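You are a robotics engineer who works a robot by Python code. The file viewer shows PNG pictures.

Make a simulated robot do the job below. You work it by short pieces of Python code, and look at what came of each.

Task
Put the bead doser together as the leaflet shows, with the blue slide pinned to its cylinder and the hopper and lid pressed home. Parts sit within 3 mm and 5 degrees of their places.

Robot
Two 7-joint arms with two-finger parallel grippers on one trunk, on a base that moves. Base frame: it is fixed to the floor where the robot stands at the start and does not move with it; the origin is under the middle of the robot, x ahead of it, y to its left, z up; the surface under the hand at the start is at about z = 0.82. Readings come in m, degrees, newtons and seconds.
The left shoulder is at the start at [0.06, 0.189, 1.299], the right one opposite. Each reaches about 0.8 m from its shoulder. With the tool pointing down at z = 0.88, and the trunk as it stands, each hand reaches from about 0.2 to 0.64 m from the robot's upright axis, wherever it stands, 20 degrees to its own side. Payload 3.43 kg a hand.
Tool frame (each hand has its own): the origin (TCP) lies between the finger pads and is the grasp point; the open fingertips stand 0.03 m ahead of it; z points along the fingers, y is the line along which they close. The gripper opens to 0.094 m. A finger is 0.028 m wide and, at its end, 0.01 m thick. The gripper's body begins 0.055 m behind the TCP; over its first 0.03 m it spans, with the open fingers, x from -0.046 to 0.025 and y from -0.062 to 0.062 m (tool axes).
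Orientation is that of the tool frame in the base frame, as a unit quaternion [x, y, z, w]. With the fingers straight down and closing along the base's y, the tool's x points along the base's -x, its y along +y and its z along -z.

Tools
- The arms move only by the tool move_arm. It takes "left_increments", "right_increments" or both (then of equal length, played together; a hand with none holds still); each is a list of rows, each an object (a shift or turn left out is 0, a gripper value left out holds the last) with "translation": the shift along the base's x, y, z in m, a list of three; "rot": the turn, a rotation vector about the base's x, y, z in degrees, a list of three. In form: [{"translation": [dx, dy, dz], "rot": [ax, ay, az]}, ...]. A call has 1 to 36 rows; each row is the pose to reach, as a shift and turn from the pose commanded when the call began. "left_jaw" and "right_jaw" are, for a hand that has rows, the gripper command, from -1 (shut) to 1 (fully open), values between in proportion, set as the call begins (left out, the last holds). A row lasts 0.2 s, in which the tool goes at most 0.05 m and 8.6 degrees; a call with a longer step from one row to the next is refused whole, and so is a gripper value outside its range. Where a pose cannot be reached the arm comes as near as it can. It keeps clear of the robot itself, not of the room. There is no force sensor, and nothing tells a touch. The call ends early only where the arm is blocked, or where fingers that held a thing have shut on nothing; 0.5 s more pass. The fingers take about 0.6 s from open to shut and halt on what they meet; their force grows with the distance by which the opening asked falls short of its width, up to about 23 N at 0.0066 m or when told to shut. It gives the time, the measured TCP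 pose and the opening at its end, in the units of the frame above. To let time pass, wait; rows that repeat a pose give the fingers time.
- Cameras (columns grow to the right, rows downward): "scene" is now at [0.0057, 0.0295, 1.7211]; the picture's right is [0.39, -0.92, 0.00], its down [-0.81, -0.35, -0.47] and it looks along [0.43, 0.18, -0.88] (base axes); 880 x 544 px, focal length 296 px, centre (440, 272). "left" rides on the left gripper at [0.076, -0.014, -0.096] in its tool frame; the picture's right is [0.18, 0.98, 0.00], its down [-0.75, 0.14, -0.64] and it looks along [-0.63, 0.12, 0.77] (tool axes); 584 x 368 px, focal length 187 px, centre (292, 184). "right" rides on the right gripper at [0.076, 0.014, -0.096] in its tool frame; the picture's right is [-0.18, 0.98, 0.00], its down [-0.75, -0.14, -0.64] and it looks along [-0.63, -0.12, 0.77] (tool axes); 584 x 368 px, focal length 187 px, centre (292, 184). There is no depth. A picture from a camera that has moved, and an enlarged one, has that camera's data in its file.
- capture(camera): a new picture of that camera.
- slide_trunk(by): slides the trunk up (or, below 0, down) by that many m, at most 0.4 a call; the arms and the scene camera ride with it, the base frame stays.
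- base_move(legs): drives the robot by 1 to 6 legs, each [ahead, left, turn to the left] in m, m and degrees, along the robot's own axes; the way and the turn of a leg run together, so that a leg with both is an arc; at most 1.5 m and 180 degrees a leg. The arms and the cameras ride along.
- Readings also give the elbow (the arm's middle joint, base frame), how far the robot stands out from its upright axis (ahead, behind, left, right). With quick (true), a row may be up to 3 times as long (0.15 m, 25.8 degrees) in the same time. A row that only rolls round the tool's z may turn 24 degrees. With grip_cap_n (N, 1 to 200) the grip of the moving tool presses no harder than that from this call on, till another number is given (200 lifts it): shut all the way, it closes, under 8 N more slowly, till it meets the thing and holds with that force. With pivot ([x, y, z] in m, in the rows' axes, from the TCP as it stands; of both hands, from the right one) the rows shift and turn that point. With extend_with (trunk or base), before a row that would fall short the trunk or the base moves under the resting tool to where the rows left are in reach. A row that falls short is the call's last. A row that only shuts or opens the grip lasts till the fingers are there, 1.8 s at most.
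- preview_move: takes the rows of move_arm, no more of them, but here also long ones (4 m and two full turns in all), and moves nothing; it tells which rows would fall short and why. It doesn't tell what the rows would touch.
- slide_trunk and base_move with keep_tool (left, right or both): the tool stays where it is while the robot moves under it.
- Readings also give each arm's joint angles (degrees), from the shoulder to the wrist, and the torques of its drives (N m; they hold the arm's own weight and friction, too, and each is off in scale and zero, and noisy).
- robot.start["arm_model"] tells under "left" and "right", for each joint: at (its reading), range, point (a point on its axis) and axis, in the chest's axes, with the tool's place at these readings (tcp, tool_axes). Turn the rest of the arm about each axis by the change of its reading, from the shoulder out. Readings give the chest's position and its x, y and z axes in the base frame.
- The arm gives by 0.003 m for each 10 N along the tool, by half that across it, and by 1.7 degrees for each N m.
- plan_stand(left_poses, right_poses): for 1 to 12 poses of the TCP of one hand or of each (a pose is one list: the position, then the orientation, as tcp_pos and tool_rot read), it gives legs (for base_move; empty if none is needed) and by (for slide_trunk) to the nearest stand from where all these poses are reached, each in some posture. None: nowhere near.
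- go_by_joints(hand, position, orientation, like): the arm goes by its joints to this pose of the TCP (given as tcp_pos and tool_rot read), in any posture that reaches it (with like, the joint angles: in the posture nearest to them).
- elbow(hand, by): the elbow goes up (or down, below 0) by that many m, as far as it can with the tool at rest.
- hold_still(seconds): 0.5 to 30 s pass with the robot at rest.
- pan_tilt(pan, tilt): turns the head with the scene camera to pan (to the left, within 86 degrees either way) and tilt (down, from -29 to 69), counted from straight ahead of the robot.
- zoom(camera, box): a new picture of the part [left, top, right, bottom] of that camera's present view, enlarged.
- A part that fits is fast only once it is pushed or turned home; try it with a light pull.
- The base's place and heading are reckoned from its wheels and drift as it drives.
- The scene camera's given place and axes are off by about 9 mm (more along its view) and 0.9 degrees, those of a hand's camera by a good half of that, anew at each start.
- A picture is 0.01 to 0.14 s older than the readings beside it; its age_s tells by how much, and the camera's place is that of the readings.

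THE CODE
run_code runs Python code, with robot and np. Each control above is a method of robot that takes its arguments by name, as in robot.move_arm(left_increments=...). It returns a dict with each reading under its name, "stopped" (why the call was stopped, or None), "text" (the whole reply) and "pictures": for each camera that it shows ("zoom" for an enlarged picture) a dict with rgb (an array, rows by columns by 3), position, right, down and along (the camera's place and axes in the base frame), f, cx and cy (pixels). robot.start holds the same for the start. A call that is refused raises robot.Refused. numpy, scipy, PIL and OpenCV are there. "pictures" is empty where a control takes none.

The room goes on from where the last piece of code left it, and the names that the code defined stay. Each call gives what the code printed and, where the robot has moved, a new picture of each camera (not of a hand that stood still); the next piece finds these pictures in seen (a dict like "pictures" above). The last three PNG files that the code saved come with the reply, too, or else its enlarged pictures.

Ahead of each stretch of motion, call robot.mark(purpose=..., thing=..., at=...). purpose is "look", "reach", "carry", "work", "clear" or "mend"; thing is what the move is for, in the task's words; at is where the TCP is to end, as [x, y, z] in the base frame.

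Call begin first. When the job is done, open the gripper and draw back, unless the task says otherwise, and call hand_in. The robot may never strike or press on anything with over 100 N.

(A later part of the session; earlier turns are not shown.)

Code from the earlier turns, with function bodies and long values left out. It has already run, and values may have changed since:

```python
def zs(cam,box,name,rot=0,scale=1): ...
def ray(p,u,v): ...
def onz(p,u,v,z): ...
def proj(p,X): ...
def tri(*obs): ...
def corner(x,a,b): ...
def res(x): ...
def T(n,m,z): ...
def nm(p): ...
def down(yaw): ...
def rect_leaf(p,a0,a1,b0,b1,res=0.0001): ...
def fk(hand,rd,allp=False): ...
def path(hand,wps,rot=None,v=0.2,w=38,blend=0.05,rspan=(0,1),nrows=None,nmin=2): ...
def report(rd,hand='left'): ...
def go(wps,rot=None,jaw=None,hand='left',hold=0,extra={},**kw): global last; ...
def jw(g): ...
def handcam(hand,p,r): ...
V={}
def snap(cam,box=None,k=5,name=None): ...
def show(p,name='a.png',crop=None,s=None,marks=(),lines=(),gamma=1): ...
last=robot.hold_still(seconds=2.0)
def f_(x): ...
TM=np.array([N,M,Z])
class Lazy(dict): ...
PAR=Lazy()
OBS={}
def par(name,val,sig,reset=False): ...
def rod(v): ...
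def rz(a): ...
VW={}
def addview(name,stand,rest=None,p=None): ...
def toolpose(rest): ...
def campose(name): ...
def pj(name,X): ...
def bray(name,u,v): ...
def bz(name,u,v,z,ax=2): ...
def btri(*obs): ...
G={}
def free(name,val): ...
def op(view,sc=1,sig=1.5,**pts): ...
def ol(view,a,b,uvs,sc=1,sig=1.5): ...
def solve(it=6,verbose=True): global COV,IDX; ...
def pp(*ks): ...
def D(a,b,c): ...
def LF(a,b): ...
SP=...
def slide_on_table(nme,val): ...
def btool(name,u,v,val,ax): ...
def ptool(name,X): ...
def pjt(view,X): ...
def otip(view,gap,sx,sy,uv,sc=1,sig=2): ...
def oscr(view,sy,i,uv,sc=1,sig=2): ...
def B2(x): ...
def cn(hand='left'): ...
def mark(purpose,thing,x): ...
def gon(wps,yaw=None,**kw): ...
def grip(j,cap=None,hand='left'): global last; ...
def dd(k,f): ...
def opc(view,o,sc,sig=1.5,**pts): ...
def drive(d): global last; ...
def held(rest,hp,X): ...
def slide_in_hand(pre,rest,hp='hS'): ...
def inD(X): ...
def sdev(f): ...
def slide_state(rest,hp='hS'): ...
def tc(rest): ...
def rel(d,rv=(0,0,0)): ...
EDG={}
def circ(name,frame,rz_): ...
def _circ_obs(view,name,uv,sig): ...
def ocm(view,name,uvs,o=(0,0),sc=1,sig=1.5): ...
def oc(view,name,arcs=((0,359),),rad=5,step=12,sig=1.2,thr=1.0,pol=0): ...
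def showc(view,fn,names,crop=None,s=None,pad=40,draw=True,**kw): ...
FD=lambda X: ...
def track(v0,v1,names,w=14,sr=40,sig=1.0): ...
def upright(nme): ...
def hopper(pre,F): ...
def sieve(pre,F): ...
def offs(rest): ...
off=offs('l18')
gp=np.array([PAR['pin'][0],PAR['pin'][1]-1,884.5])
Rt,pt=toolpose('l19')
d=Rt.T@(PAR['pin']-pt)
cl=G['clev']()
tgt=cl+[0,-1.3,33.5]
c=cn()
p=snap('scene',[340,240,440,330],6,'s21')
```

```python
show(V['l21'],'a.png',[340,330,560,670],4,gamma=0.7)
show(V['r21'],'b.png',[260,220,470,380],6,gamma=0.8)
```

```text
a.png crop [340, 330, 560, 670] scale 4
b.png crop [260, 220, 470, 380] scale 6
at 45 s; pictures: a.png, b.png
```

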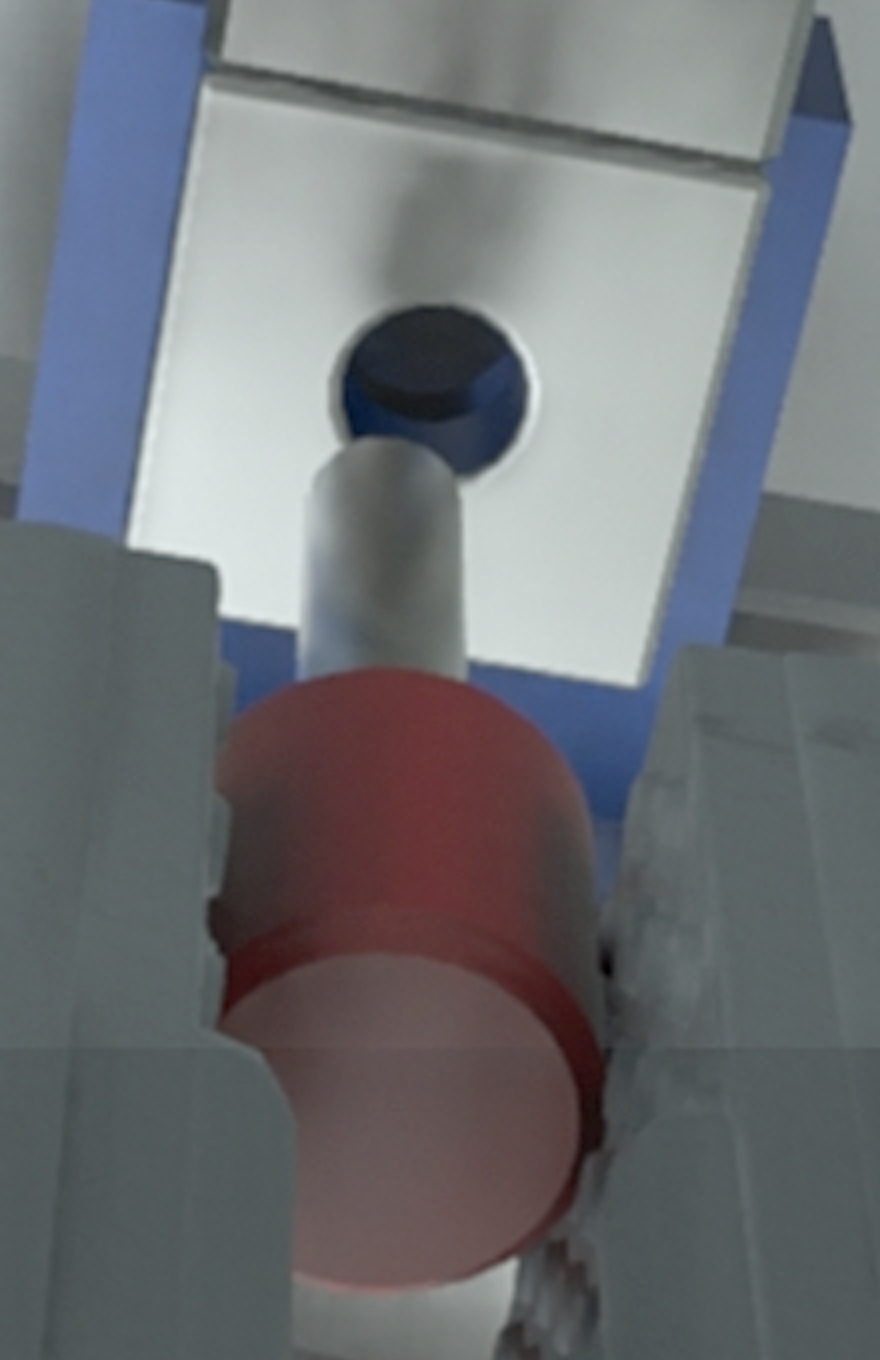

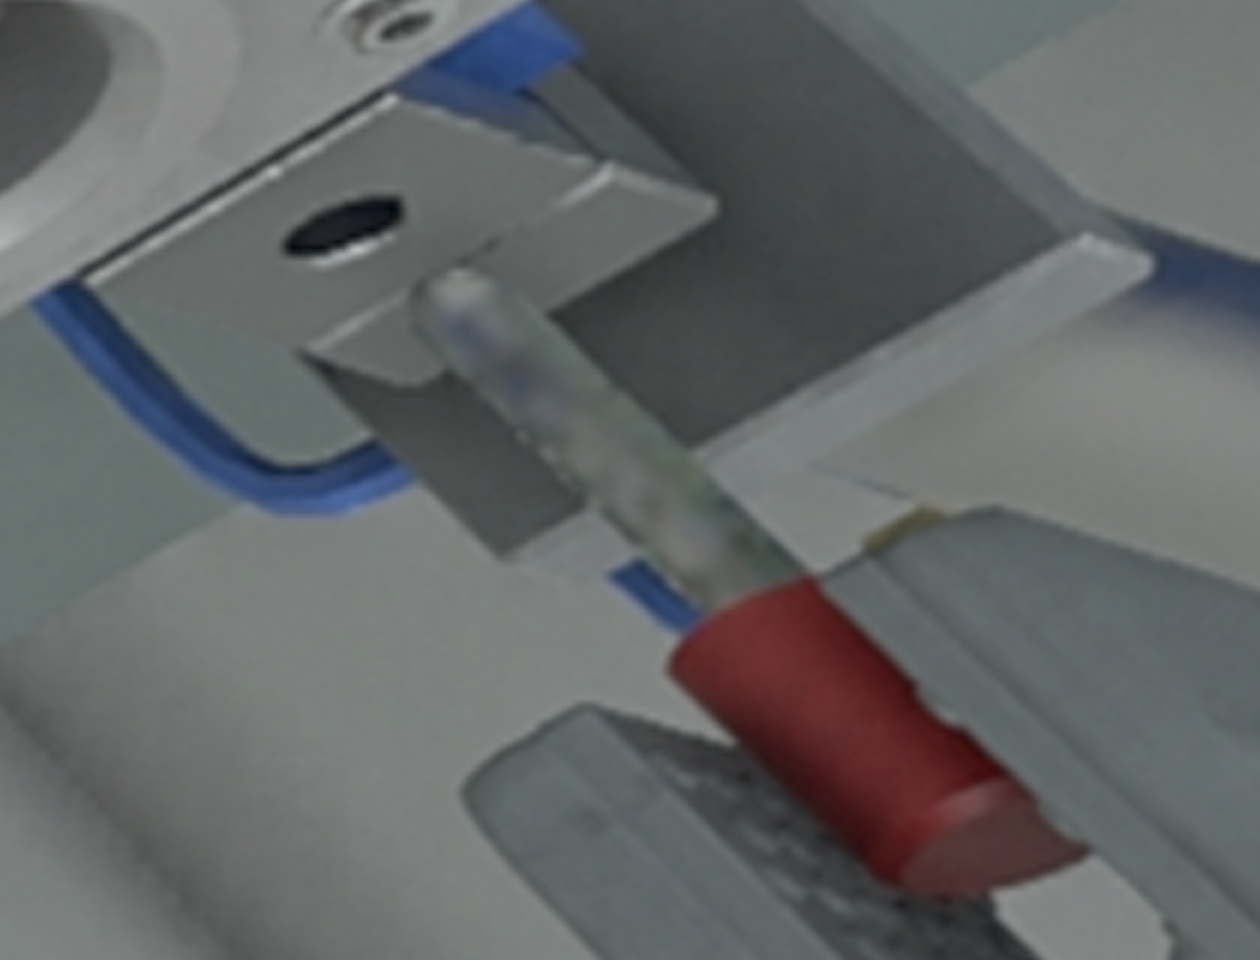

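```python
par('hP',[1.7,0.2,34.7,0,0,0],[1,.3,1,2,2,1e-3]);par('pd',[6.5,5.6,16,-24],[.3,.4,.5,3])
def pin_in_hand(pre,rest):
    F=lambda X:held(rest,'hP',X)
    circ(pre+'top',F,lambda:PAR['pd'][[1,2]]);circ(pre+'bot',F,lambda:(PAR['pd'][0],0))
    G[pre+'tip']=lambda:F([0,0,PAR['pd'][3]]);G[pre+'o']=lambda:F([0,0,0]);G[pre+'t']=lambda:F([0,0,PAR['pd'][2]])
pin_in_hand('p21','l21')
par('clr',4.2,.5);circ('clevc',lambda X:FD(X+[0,PAR['clev'][0],PAR['clev'][1]]),lambda:(PAR['clr'][0],0))
par('sl',[0,.6],.5)
for k in ('nn','nf'): G['S'+k]=lambda k=k:FD(np.array(SP[k](PAR['sd']))+[PAR['sl'][0],PAR['sl'][1]-PAR['sd'][2],PAR['dz'][1]])
o=[340,330]
ocm('l21','p21top',[(235,1018),(300,970),(385,953),(480,975),(552,1040),(580,1120),(548,1215),(480,1266)],o,4,sig=1)
ocm('l21','p21bot',[(240,713),(300,680),(385,666),(470,684),(535,725),(577,787)],o,4,sig=1)
ocm('l21','clevc',[(329,385),(355,328),(430,301),(505,328),(543,392),(515,459),(338,425)],o,4,sig=1)
opc('l21',o,4,sig=1,p21tip=(383.5,513),Snf=(852,123))
op('l21',sc=1.3,Snn=(472,424),g00=(911,940))
o=[260,220]
opc('r21',o,6,sig=.7,clev=(345,231),hs_nl=(403,26),p21t=(993,850));opc('r21',o,6,sig=1.2,p21tip=(464,313))
ol('r21','p21tip','p21o',[np.array(x)/6+o for x in [(640,476),(765,592)]],sig=.7)
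op('r21',sc=2.4,sig=.7,pl_nl=(1021,353),hs_nr=(469,429),hs_fr=(258,573),hs_fl=(568,670))
op('s21',sc=2,sig=.7,hs_fl=(521,570),hs_fr=(814,594),hs_nl=(495,709),hs_nr=(793,735),pl_nr=(1000,911),pl_fr=(1024,695),hr=(490,276),g00=(907,479))
solve();pp('hP','pd','clev','clr','sl')
def pin_state(pre):
    for k in ('tip','o'): print(k,*sdev(lambda:inD(G[pre+k]())-[0,*PAR['clev']]))
pin_state('p21');tc('l21')
showc('l21','a.png',['p21top','p21bot','clevc'],s=3,marks=[pj('l21',G['p21tip']())])
```

```text
rms 0.54 bad {('r2', 'sb_n'): np.float64(1.8), ('r21', 'p21t'): np.float64(3.3)}
hP [ 1.77  0.1  35.33  0.23  0.66  0.  ] +- [0.38 0.12 0.69 0.21 0.35 0.  ]
pd [  6.85   6.    16.3  -24.85] +- [0.14 0.07 0.31 0.45]
clev [64.82 88.77] +- [0.18 0.51]
clr [4.07] +- [0.07]
sl [-0.35  0.58] +- [0.15 0.29]
tip [-1.9  -0.93  8.74] [0.14 0.22 0.35]
o [-1.7  -1.11 33.59] [0.1  0.17 0.38]
l21 true [370.71 321.78 978.46] true-cmd [-2.23 -2.28 -0.15] [-0.24  0.22  0.4 ]
a.png crop [344, 364, 527, 691] scale 3
at 45 s; pictures: a.png
```

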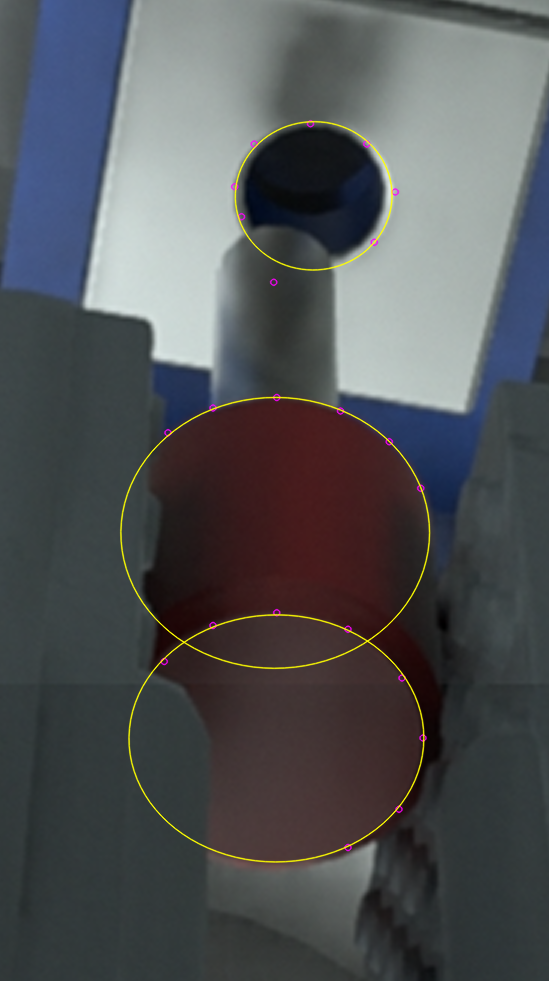

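```python
p1,_=rel([1.9,1.5,-3]);p2,_=rel([1.9,1.5,-9])
gon([p1,p2],v=0.016,blend=0.002)
def pinlook(n):
    snap('left',[220,60,370,220],6,'l%d'%n);addview('l%d'%n,2)
    snap('right',[440,180,540,260],6,'r%d'%n);addview('r%d'%n,2)
    show(V['l%d'%n],'a.png',[340,330,560,670],3,gamma=0.7)
    show(V['r%d'%n],'b.png',[260,220,470,380],4,gamma=0.8)
pinlook(22)
```

```text
t 46.2 stopped None gap 0.0125
 cmd nm [0.3748 0.3256 0.9696] read-cmd mm [-0.3 -1.1  1.1] fk-cmd [-0.8 -0.9  1. ] rot err nm [-0.11  0.35  0.2 ] [-0.09  0.28  0.16]
 q [37.0, 28.4, 47.4, 107.8, -0.9, -3.3, -107.4] tau [-0.23, -11.71, -5.87, -0.93, -0.03, -0.11, 0.0] chest [-0.009, 0.0847, 1.3021] base [-0.0134, 0.0824, 0.2] trunk [-0.871, 0.119]
l22 cam-tcp [0.9 1.8 0.3] [-0.16 -0.07  0.12] fk-tcp [-0.5  0.1 -0.1] cmd-tcp [ 0.3  1.1 -1.1] [ 0.11 -0.35 -0.2 ]
r22 cam-tcp [-0.3  2.6  0.1] [ 0.15  0.03 -0.2 ] fk-tcp [-0.8  0.3  0. ] cmd-tcp [-0.9 -0.1 -0.6] [ 0.09  0.24 -0.07]
a.png crop [340, 330, 560, 670] scale 3
b.png crop [260, 220, 470, 380] scale 4
at 46 s; pictures: scene, left, a.png, b.png
```

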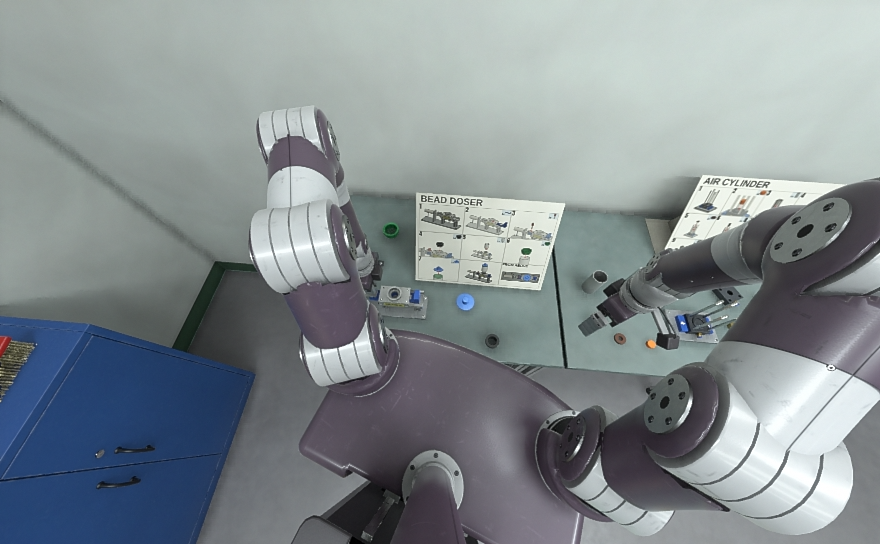

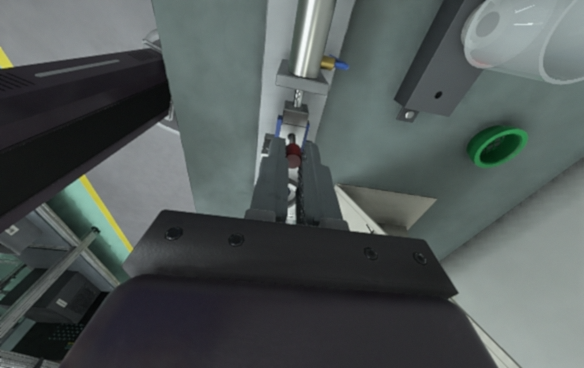

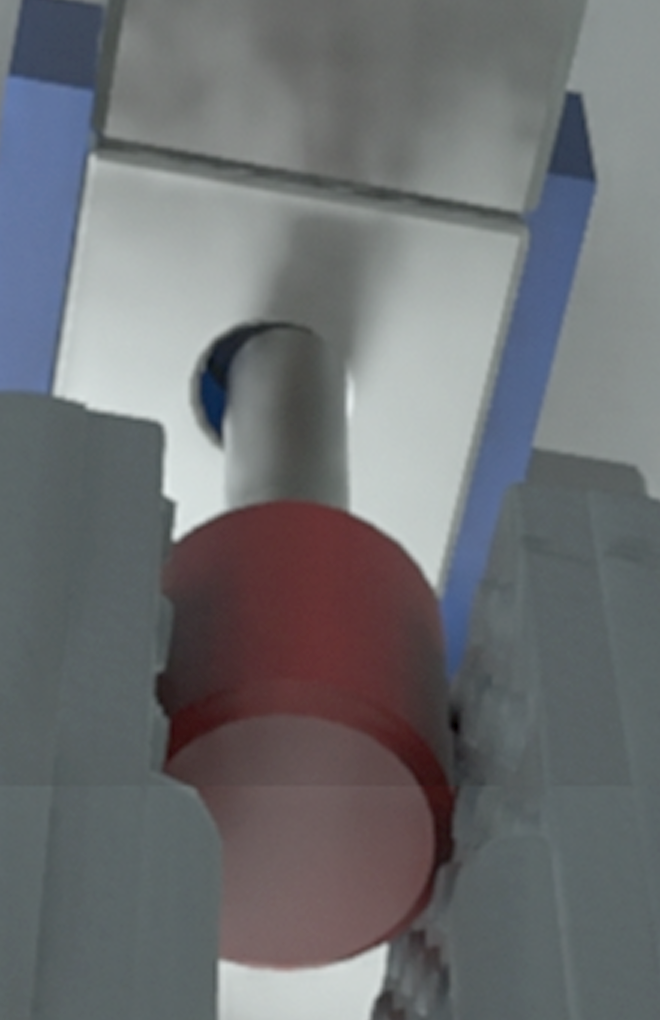

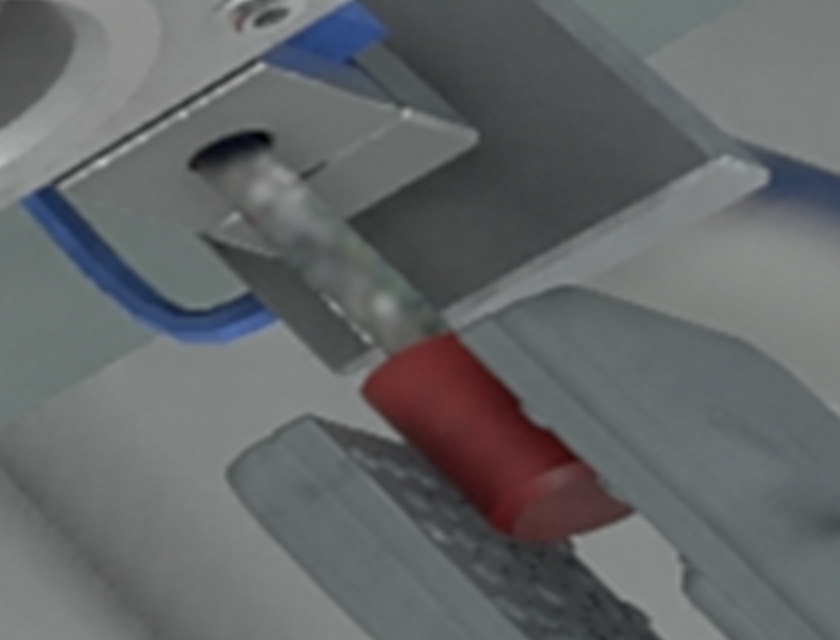

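```python
p1,_=rel([-0.7,0,-4]);p2,_=rel([-0.8,0,-24.2])
mark('work','pin',p2)
gon([p1,p2],v=0.025,blend=0.002)
pinlook(23)
```

```text
t 47.8 stopped None gap 0.0125
 cmd nm [0.374  0.3256 0.9454] read-cmd mm [ 0.9 -0.   0.1] fk-cmd [-1.3 -0.6  2.1] rot err nm [-0.27  0.37  0.04] [-0.16  0.15  0.17]
 q [37.4, 33.0, 48.8, 104.1, -1.9, -5.7, -106.8] tau [0.37, -12.04, -6.06, -1.08, 0.18, -0.29, -0.03] chest [-0.0095, 0.0834, 1.3029] base [-0.0134, 0.0824, 0.2] trunk [-0.871, 0.119]
l23 cam-tcp [-1.3 -0.5  0.7] [-0.04 -0.05  0.18] fk-tcp [-2.2 -0.5  2. ] cmd-tcp [-0.9  0.  -0.1] [ 0.27 -0.37 -0.04]
r23 cam-tcp [ 0.3 -0.1 -0.5] [ 0.1  -0.   -0.22] fk-tcp [-1.6 -1.   1.3] cmd-tcp [-0.  -0.8  0.3] [ 0.09  0.24 -0.07]
a.png crop [340, 330, 560, 670] scale 3
b.png crop [260, 220, 470, 380] scale 4
at 48 s; pictures: scene, left, a.png, b.png
```

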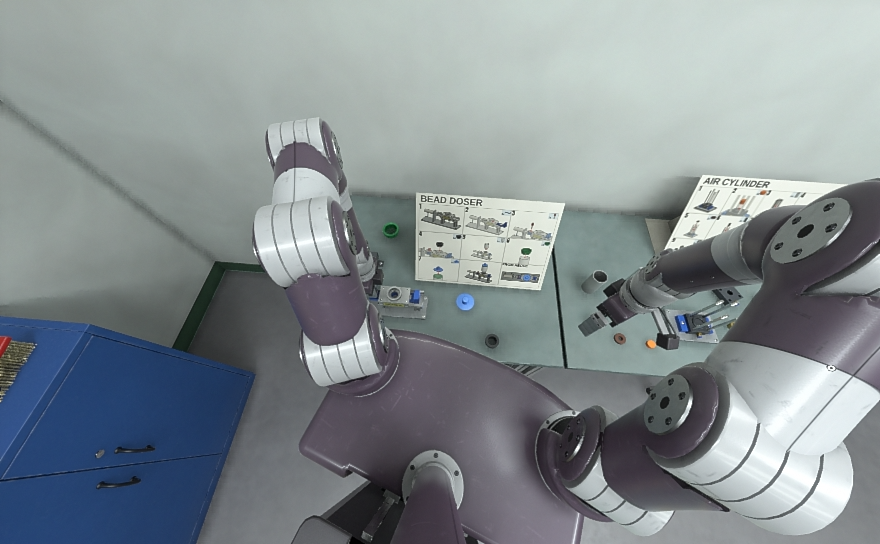

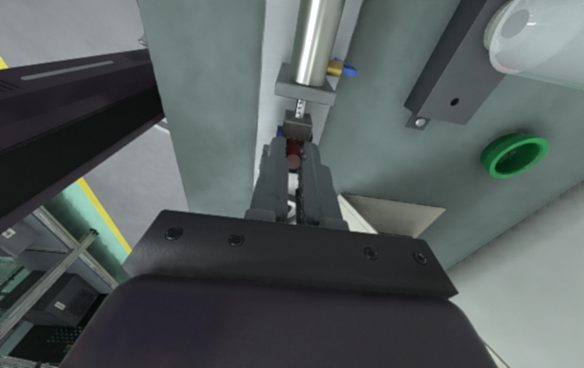

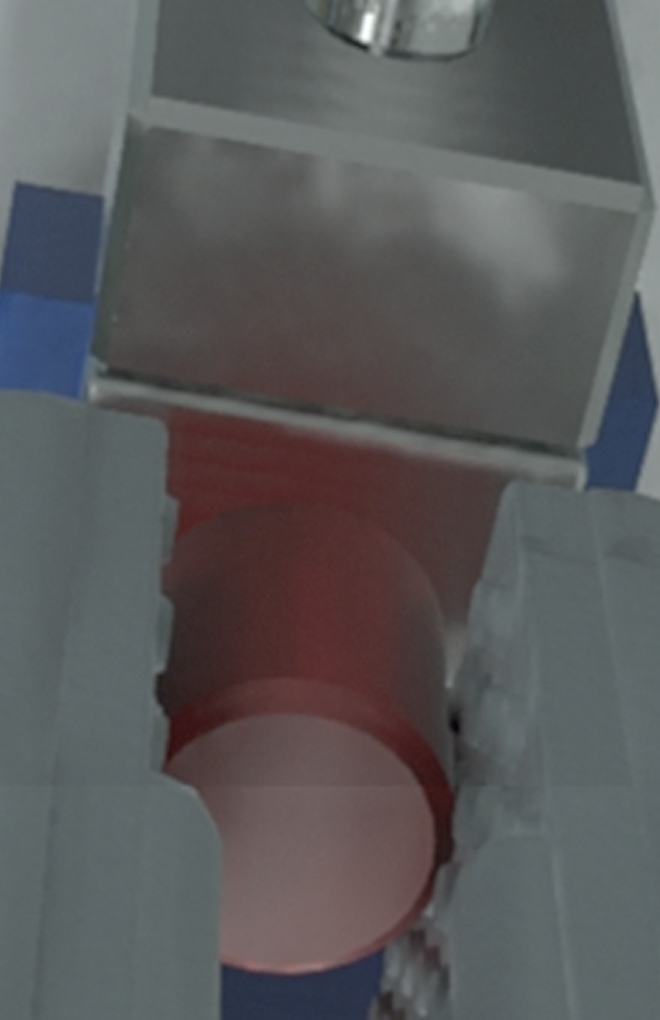

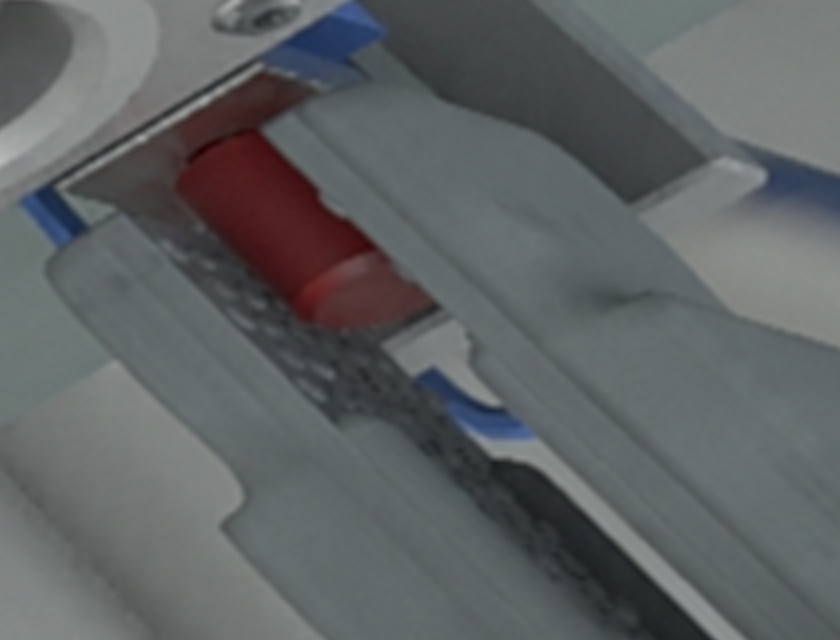

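```python
p1,_=rel([0,0,-1.8]);gon([p1],nrows=1)
mark('clear','pin',cn()+[0,0,40])
grip(jw(0.04))
print(btri(('l11',106/.9,545/.9),('s11',1102/1.5,901/1.5),('r2',224,157),('l12',104/.9,675/.9)))
show(V['l11'],'a.png',[20,490,230,690],5,gamma=0.55)
show(V['r2'],'b.png',[110,50,320,250],5,gamma=0.55)
show(V['l13'],'c.png',[20,670,230,870],5,gamma=0.55)
```

```text
t 48.4 stopped None gap 0.0125
 cmd nm [0.374  0.3256 0.9436] read-cmd mm [ 0.7 -0.4 -0.2] fk-cmd [-1.3 -1.1  1.8] rot err nm [-0.2   0.28  0.04] [-0.16  0.15  0.07]
 q [37.3, 33.4, 48.9, 103.8, -1.9, -5.9, -106.8] tau [1.12, -11.52, -5.52, -0.62, 0.21, -0.25, -0.11] chest [-0.0095, 0.0833, 1.3029] base [-0.0134, 0.0824, 0.2] trunk [-0.871, 0.119]
t 49.0 stopped None gap 0.0395
 cmd nm [0.374  0.3256 0.9436] read-cmd mm [-0.2  1.6 -0.4] fk-cmd [-0.3 -0.3 -1.1] rot err nm [-0.27  0.37  0.2 ] [-0.17  0.17  0.08]
 q [37.4, 33.5, 48.9, 103.7, -1.4, -5.9, -107.4] tau [-0.33, -12.09, -5.75, -0.55, 0.08, 0.09, -0.04] chest [-0.0086, 0.0841, 1.3007] base [-0.0134, 0.0825, 0.2] trunk [-0.871, 0.119]
(array([281.14, -44.04, 842.18]), [0.22, 0.46, 0.45, 0.72])
a.png crop [20, 490, 230, 690] scale 5
b.png crop [110, 50, 320, 250] scale 5
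c.png crop [20, 670, 230, 870] scale 5
at 49 s; pictures: scene, left, a.png, b.png, c.png
```

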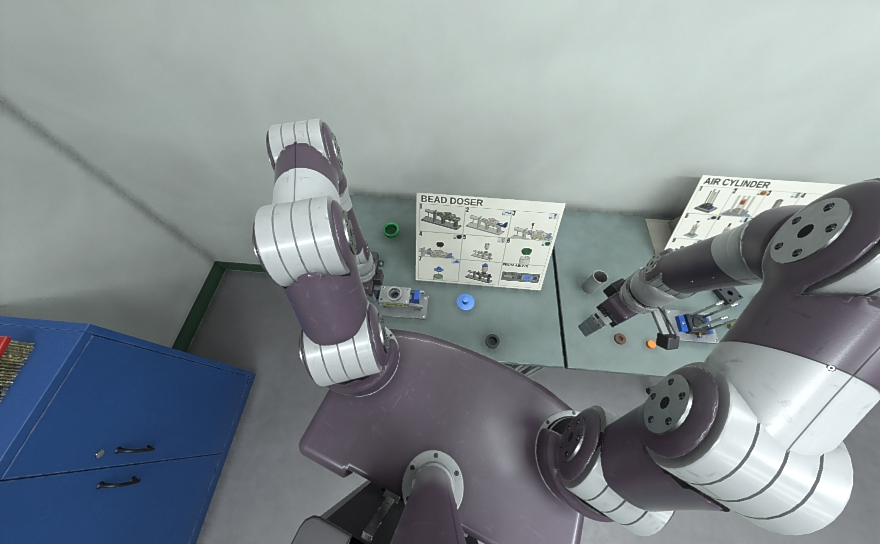

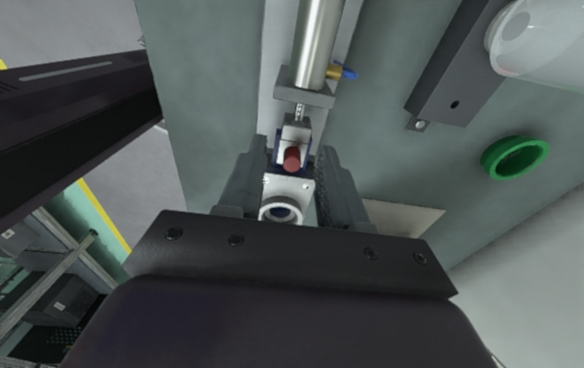

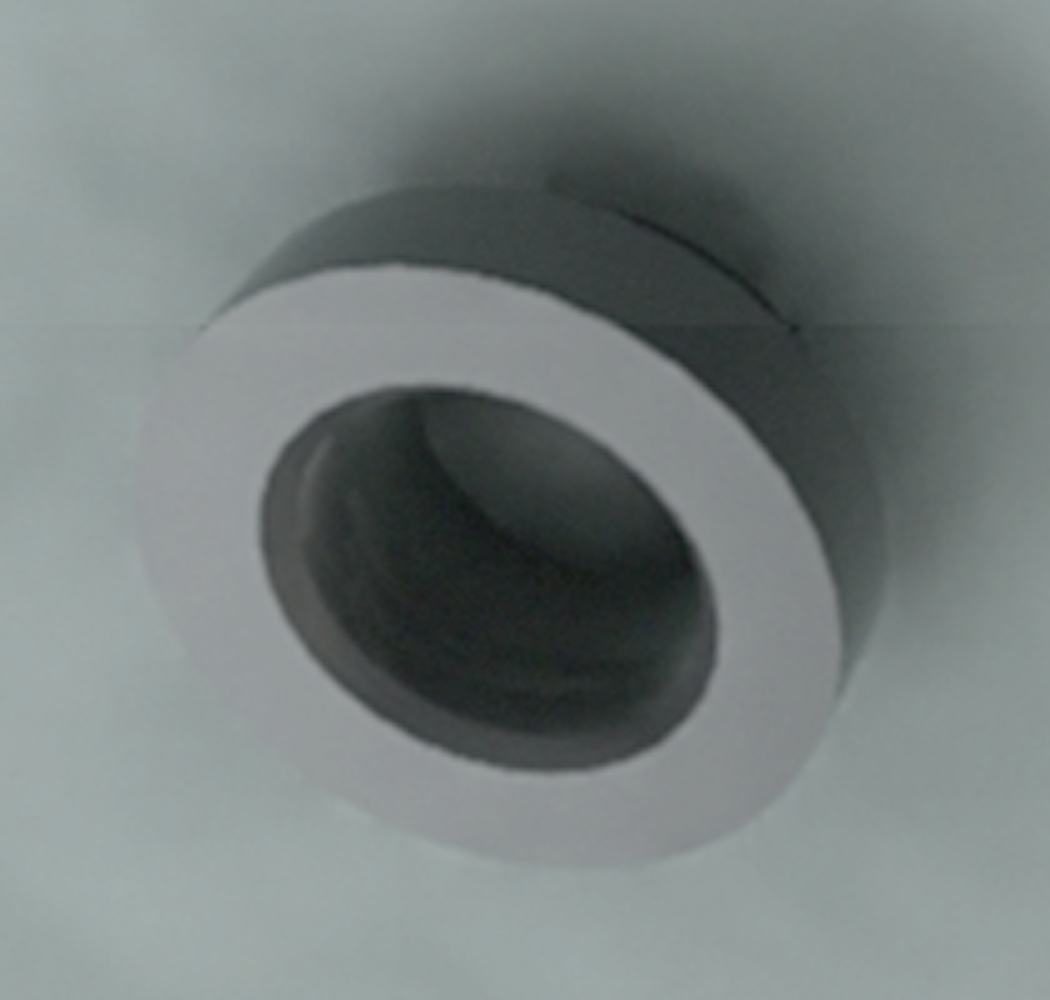

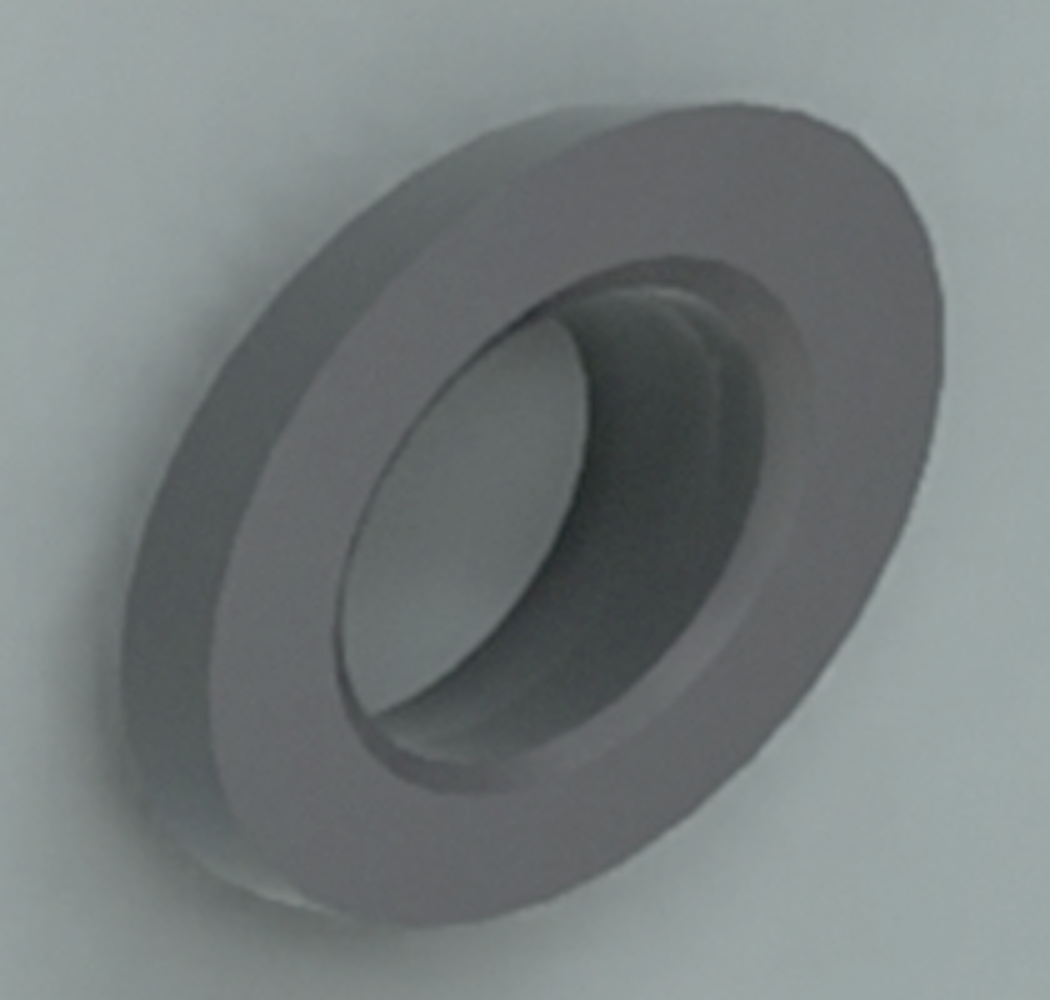

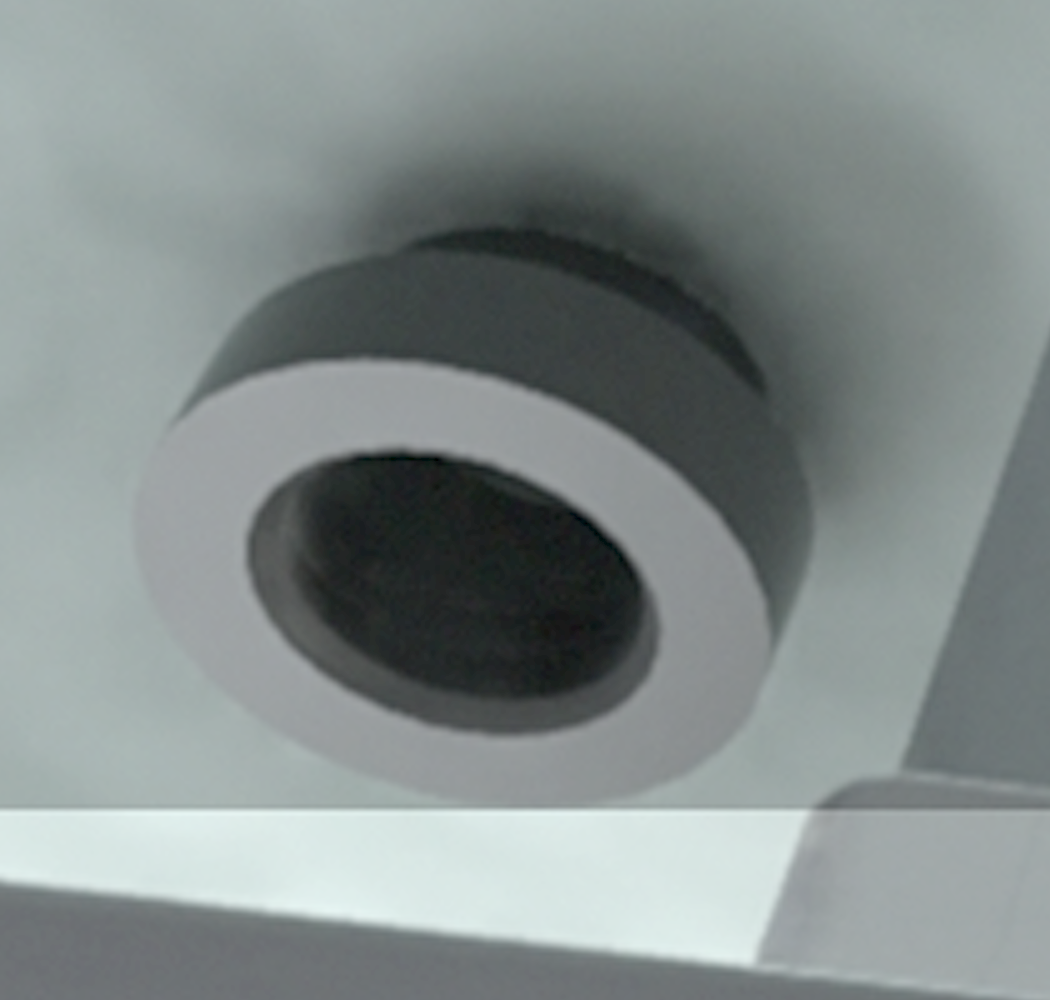

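```python
par('se',[281,-44],10);par('sed',[21,13.3,22,10,15.5,11.8,20.3],[2,2,3,3,1,1,1])
def seal(pre,F):
    circ(pre+'o',F,lambda:PAR['sed'][[0,2]]);circ(pre+'c',F,lambda:PAR['sed'][[1,2]]);circ(pre+'u',F,lambda:PAR['sed'][[0,3]])
    circ(pre+'s',F,lambda:(PAR['sed'][4],1.0));circ(pre+'i',F,lambda:PAR['sed'][[5,6]]);circ(pre+'b',F,lambda:(PAR['sed'][5],0))
seal('se',upright('se'))
o=[20,490]
ocm('l11','seo',[(205,330),(395,264),(620,328),(790,480),(842,650),(600,868),(135,500)],o,5,1);ocm('l11','sec',[(261,525),(310,415),(430,384),(640,470),(720,630),(550,773),(345,690)],o,5,1)
ocm('l11','seu',[(460,186),(640,222),(790,325),(885,560)],o,5,1);ocm('l11','sei',[(305,525),(400,680),(560,735)],o,5,1)
o=[110,50]
ocm('r2','seo',[(740,101),(890,170),(945,330),(850,640),(650,838),(425,927),(210,680),(300,385)],o,5,1);ocm('r2','sec',[(680,255),(815,410),(470,794),(335,640),(420,420)],o,5,1)
ocm('r2','seu',[(121,670),(200,400),(400,180)],o,5,1);ocm('r2','sei',[(765,420),(670,650),(650,287)],o,5,1);ocm('r2','seb',[(588,410),(540,565),(420,693)],o,5,1)
solve(verbose=False)
oc('l12','sec',rad=4,pol=1,step=24);oc('l13','sec',rad=8,pol=1,step=24);oc('s11','seo',((-90,90),),rad=3,step=20);oc('l1','sec',rad=3,pol=1,step=30);oc('l2','sec',rad=3,pol=1,step=30);solve(verbose=False)
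ocm('l13','ses',[(510,228),(650,268),(745,350)],[20,670],5,1);ocm('l13','seu',[(470,249),(650,305),(790,440)],[20,670],5,1)
solve();pp('se','sed','tz','mount_left')
se=np.r_[PAR['se'],PAR['tz'][0]]
mark('reach','black seal',se+[0,0,41])
c=cn()
w=[c+[0,0,45],[330,130,985],se+[0,0,100],se+[0,0,68]]
print(robot.preview_move(left_increments=path('left',[B2(x) for x in w],blend=[0.025,0.1,0.06]))['text'])
gon(w,blend=[0.025,0.1,0.06],jaw=jw(0.066),v=0.22)
p=snap('left',[220,60,370,220],6,'l24');addview('l24',2)
showc('l24','a.png',['seo','sec','seu'],s=2,pad=120,gamma=0.7)
```

```text
rms 0.53 bad {('r21', 'p21t'): np.float64(3.3)}
se [281.05 -44.28] +- [0.63 0.59]
sed [20.96 13.6  21.68  9.83 15.9  12.06 19.63] +- [0.08 0.06 0.4  0.46 0.42 0.18 0.39]
tz [820.58] +- [0.71]
mount_left [ 0.26  0.92 -0.21  0.1  -0.17  0.11] +- [0.15 0.37 0.68 0.07 0.06 0.05]
every row is in reach
t 52.9 stopped None gap 0.0655
 cmd nm [ 0.2811 -0.0443  0.8886] read-cmd mm [-0.5  0.6 -0.7] fk-cmd [-1.4 -1.2  1.6] rot err nm [-0.04  0.25  0.2 ] [-0.    0.04  0.26]
 q [-44.4, 48.8, 42.8, 86.2, 2.5, 2.1, -29.3] tau [0.32, -14.18, -6.18, -0.69, 0.05, 0.07, -0.09] chest [-0.0096, 0.0821, 1.2985] base [-0.0134, 0.0824, 0.2] trunk [-0.871, 0.119]
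l24 cam-tcp [ 0.5 -1.3  1.9] [-0.12 -0.2   0.12] fk-tcp [-0.9 -1.8  2.3] cmd-tcp [ 0.5 -0.6  0.7] [ 0.04 -0.25 -0.2 ]
a.png crop [171, 205, 709, 748] scale 2
at 53 s; pictures: scene, left, a.png
```

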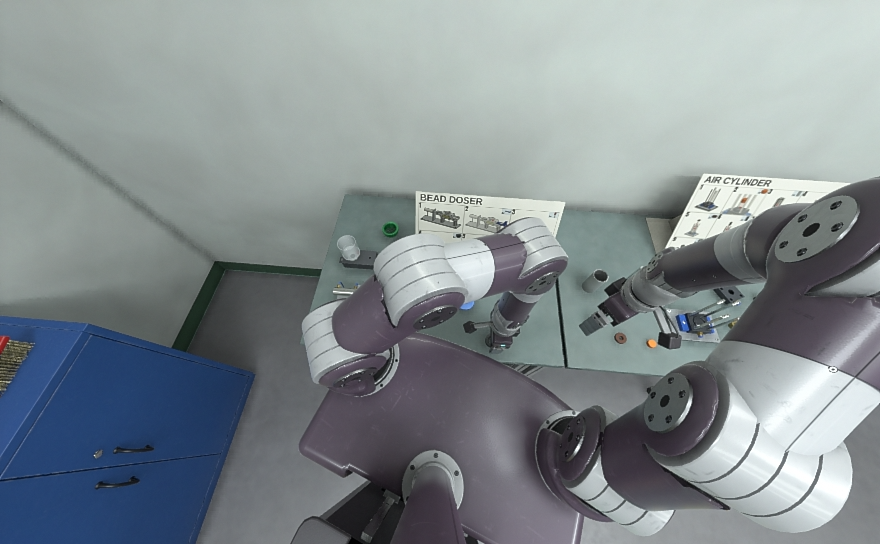

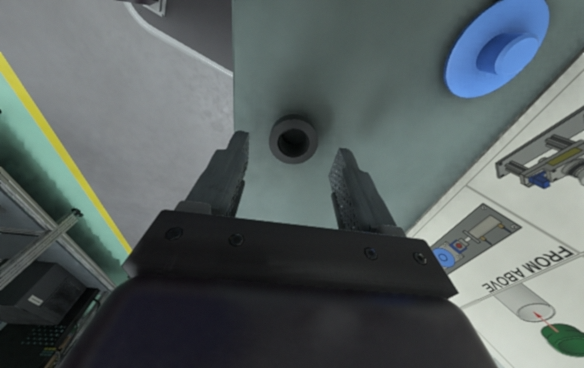

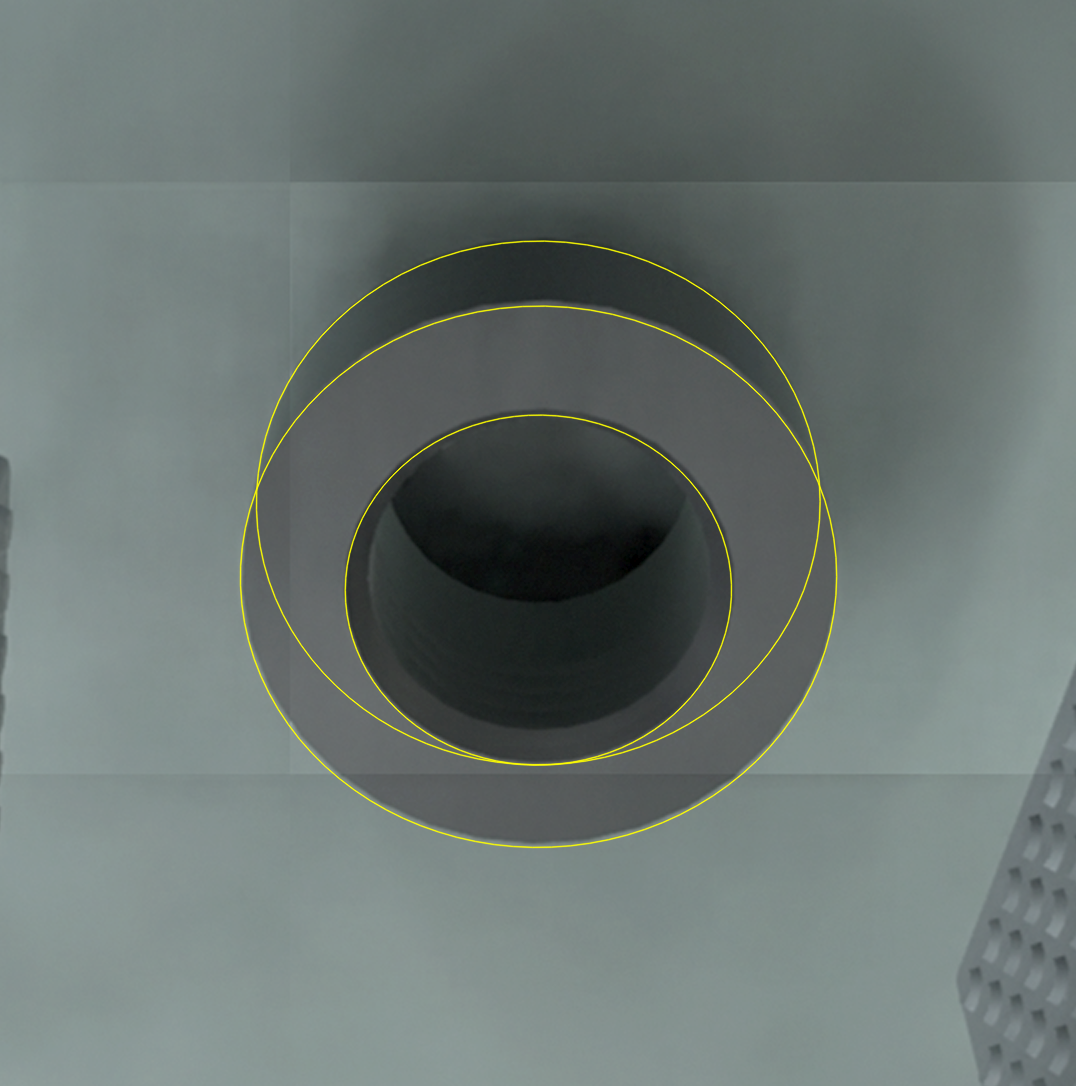

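```python
snap('left',[435,0,560,110],6,'l24b');addview('l24b',2,'l24')
oc('l24','sec',rad=6,pol=1,step=15);oc('l24','seo',((190,350),(70,110)),rad=5,step=15);solve()
Rt,pt=toolpose('l24');se=np.r_[PAR['se'],PAR['tz'][0]];print(Rt.T@(se-pt));tc('l24')
gon([se+[0,0,42]-offs('l24')],v=0.07)
grip(-1)
p=snap('left',[220,60,370,220],6,'l25');addview('l25',2)
showc('l25','a.png',['seo','sec','seu'],s=2,pad=100,gamma=0.7)
```

```text
rms 0.52 bad {('r21', 'p21t'): np.float64(3.3)}
[ 2.008   0.8558 68.2011]
l24 true [280.42 -46.15 888.78] true-cmd [-0.63 -1.87  0.2 ] [-0.1   0.15  0.37]
t 53.8 stopped None gap 0.0655
 cmd nm [ 0.2817 -0.0424  0.8624] read-cmd mm [-0.5 -1.6 -1.5] fk-cmd [-2.5 -2.   0.3] rot err nm [0.12 0.23 0.2 ] [0.1  0.09 0.16]
 q [-44.4, 52.2, 46.9, 78.8, 2.5, 2.1, -29.4] tau [0.01, -14.62, -5.87, -0.81, 0.05, -0.01, -0.05] chest [-0.0094, 0.0819, 1.2986] base [-0.0134, 0.0824, 0.2] trunk [-0.871, 0.119]
t 54.8 stopped None gap 0.0409
 cmd nm [ 0.2817 -0.0424  0.8624] read-cmd mm [-0.4 -1.7 -1.3] fk-cmd [-2.2 -2.1  0.7] rot err nm [0.21 0.29 0.27] [0.25 0.18 0.16]
 q [-44.3, 52.3, 46.7, 78.7, 2.5, 2.5, -29.5] tau [0.08, -13.8, -5.39, -1.34, 0.08, 0.02, -0.07] chest [-0.0099, 0.082, 1.2987] base [-0.0134, 0.0824, 0.2] trunk [-0.871, 0.119]
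l25 cam-tcp [-0.   0.8  2.1] [-0.1  -0.15  0.  ] fk-tcp [-1.8 -0.4  2. ] cmd-tcp [0.4 1.7 1.3] [-0.21 -0.29 -0.27]
a.png crop [165, 310, 706, 843] scale 2
at 55 s; pictures: scene, left, a.png
```

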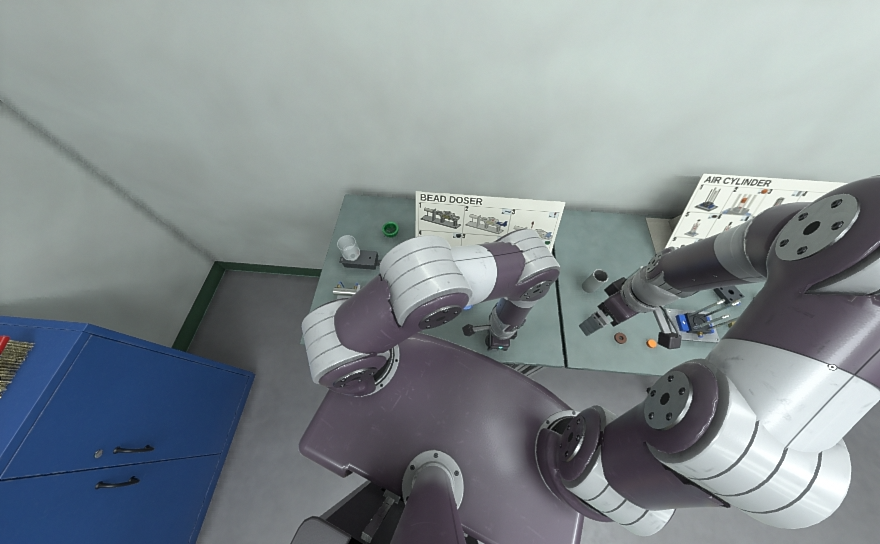

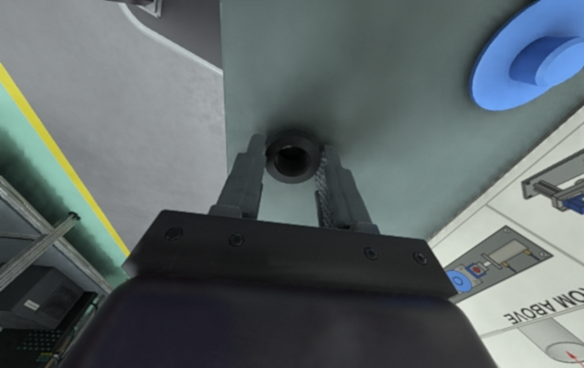

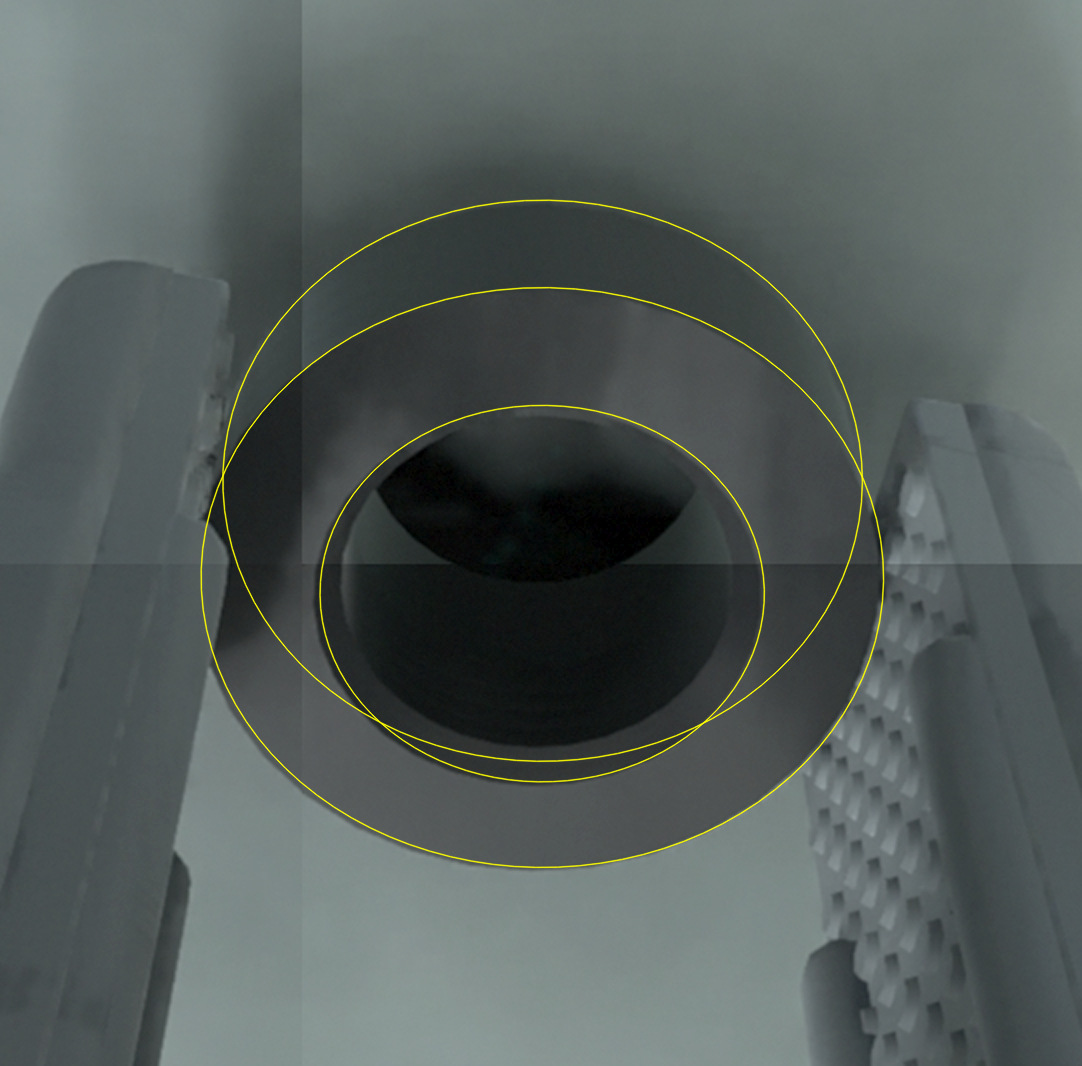

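```python
par('hR',[0,0,42,0,0,0],[1.5,.3,1.2,.7,.7,1e-3])
seal('q25',lambda X:held('l25','hR',X))
oc('l25','q25c',((150,390),),rad=7,pol=1,step=15);oc('l25','q25o',((210,330),(70,110)),rad=7,step=15)
OBS['l25','ontable']=lambda:(held('l25','hR',[[15,0,0],[-15,0,0],[0,15,0],[0,-15,0]])[:,2]-PAR['tz'][0])/0.15
solve();pp('hR')
col=D(0,0,PAR['dz'][4]);h=PAR['hR'];tgt=col+[-h[1],-h[0],h[2]];print(tgt)
mark('carry','black seal',tgt)
c=cn();off=np.array([-1.1,-1.5,1.5])
gon([c+[10,15,120],tgt-off+[0,0,52],tgt-off+[0,0,17]],blend=[0.1,0.03],v=0.2)
def look(n,lb=[220,40,370,220],rb=[440,180,560,290],sb=[350,240,450,330]):
    snap('left',lb,6,'l%d'%n);addview('l%d'%n,2)
    snap('right',rb,6,'r%d'%n);addview('r%d'%n,2)
    snap('scene',sb,6,'s%d'%n);addview('s%d'%n,2)
look(26)
seal('q26',lambda X:held('l26','hR',X))
DP=('hs_nl','hs_fl','hs_nr','hs_fr','top_nl','top_fl','pl_nl','pl_nr','Snn','Snf')
dm=lambda v:pj(v,[G[k]() for k in DP])
showc('l26','a.png',['q26o','q26c','col_o'],crop=[100,0,850,1000],s=1.2,gamma=0.7,marks=dm('l26'))
showc('r26','b.png',['q26o','q26s','col_o'],crop=[40,110,460,390],s=3,gamma=0.7,marks=dm('r26'))
```

```text
rms 0.52 bad {('r21', 'p21t'): np.float64(3.3)}
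hR [ 0.61  0.   41.53 -0.03 -0.14 -0.  ] +- [0.39 0.13 0.66 0.27 0.28 0.  ]
[372.9277 259.044  954.36  ]
t 59.0 stopped None gap 0.0409
 cmd nm [0.374  0.2605 0.9699] read-cmd mm [-0.9 -2.4 -0.3] fk-cmd [-1.7 -2.2 -0.2] rot err nm [0.21 0.29 0.27] [0.2  0.21 0.16]
 q [21.9, 15.5, 65.1, 99.2, -20.8, 0.4, -72.4] tau [0.1, -9.64, -6.5, -0.96, 0.03, 0.04, -0.02] chest [-0.0087, 0.0843, 1.2998] base [-0.0134, 0.0824, 0.2] trunk [-0.873, 0.117]
l26 cam-tcp [-0.2  0.7  0.8] [-0.15 -0.13 -0.04] fk-tcp [-0.8  0.3  0.1] cmd-tcp [0.9 2.4 0.3] [-0.21 -0.29 -0.27]
r26 cam-tcp [1.  0.8 1.4] [ 0.02 -0.03 -0.19] fk-tcp [-0.3 -0.3  0.6] cmd-tcp [-0.  -0.4  0.8] [ 0.1   0.13 -0.07]
a.png crop [100, 0, 850, 1000] scale 1.2
b.png crop [40, 110, 460, 390] scale 3
at 59 s; pictures: scene, left, a.png, b.png
```

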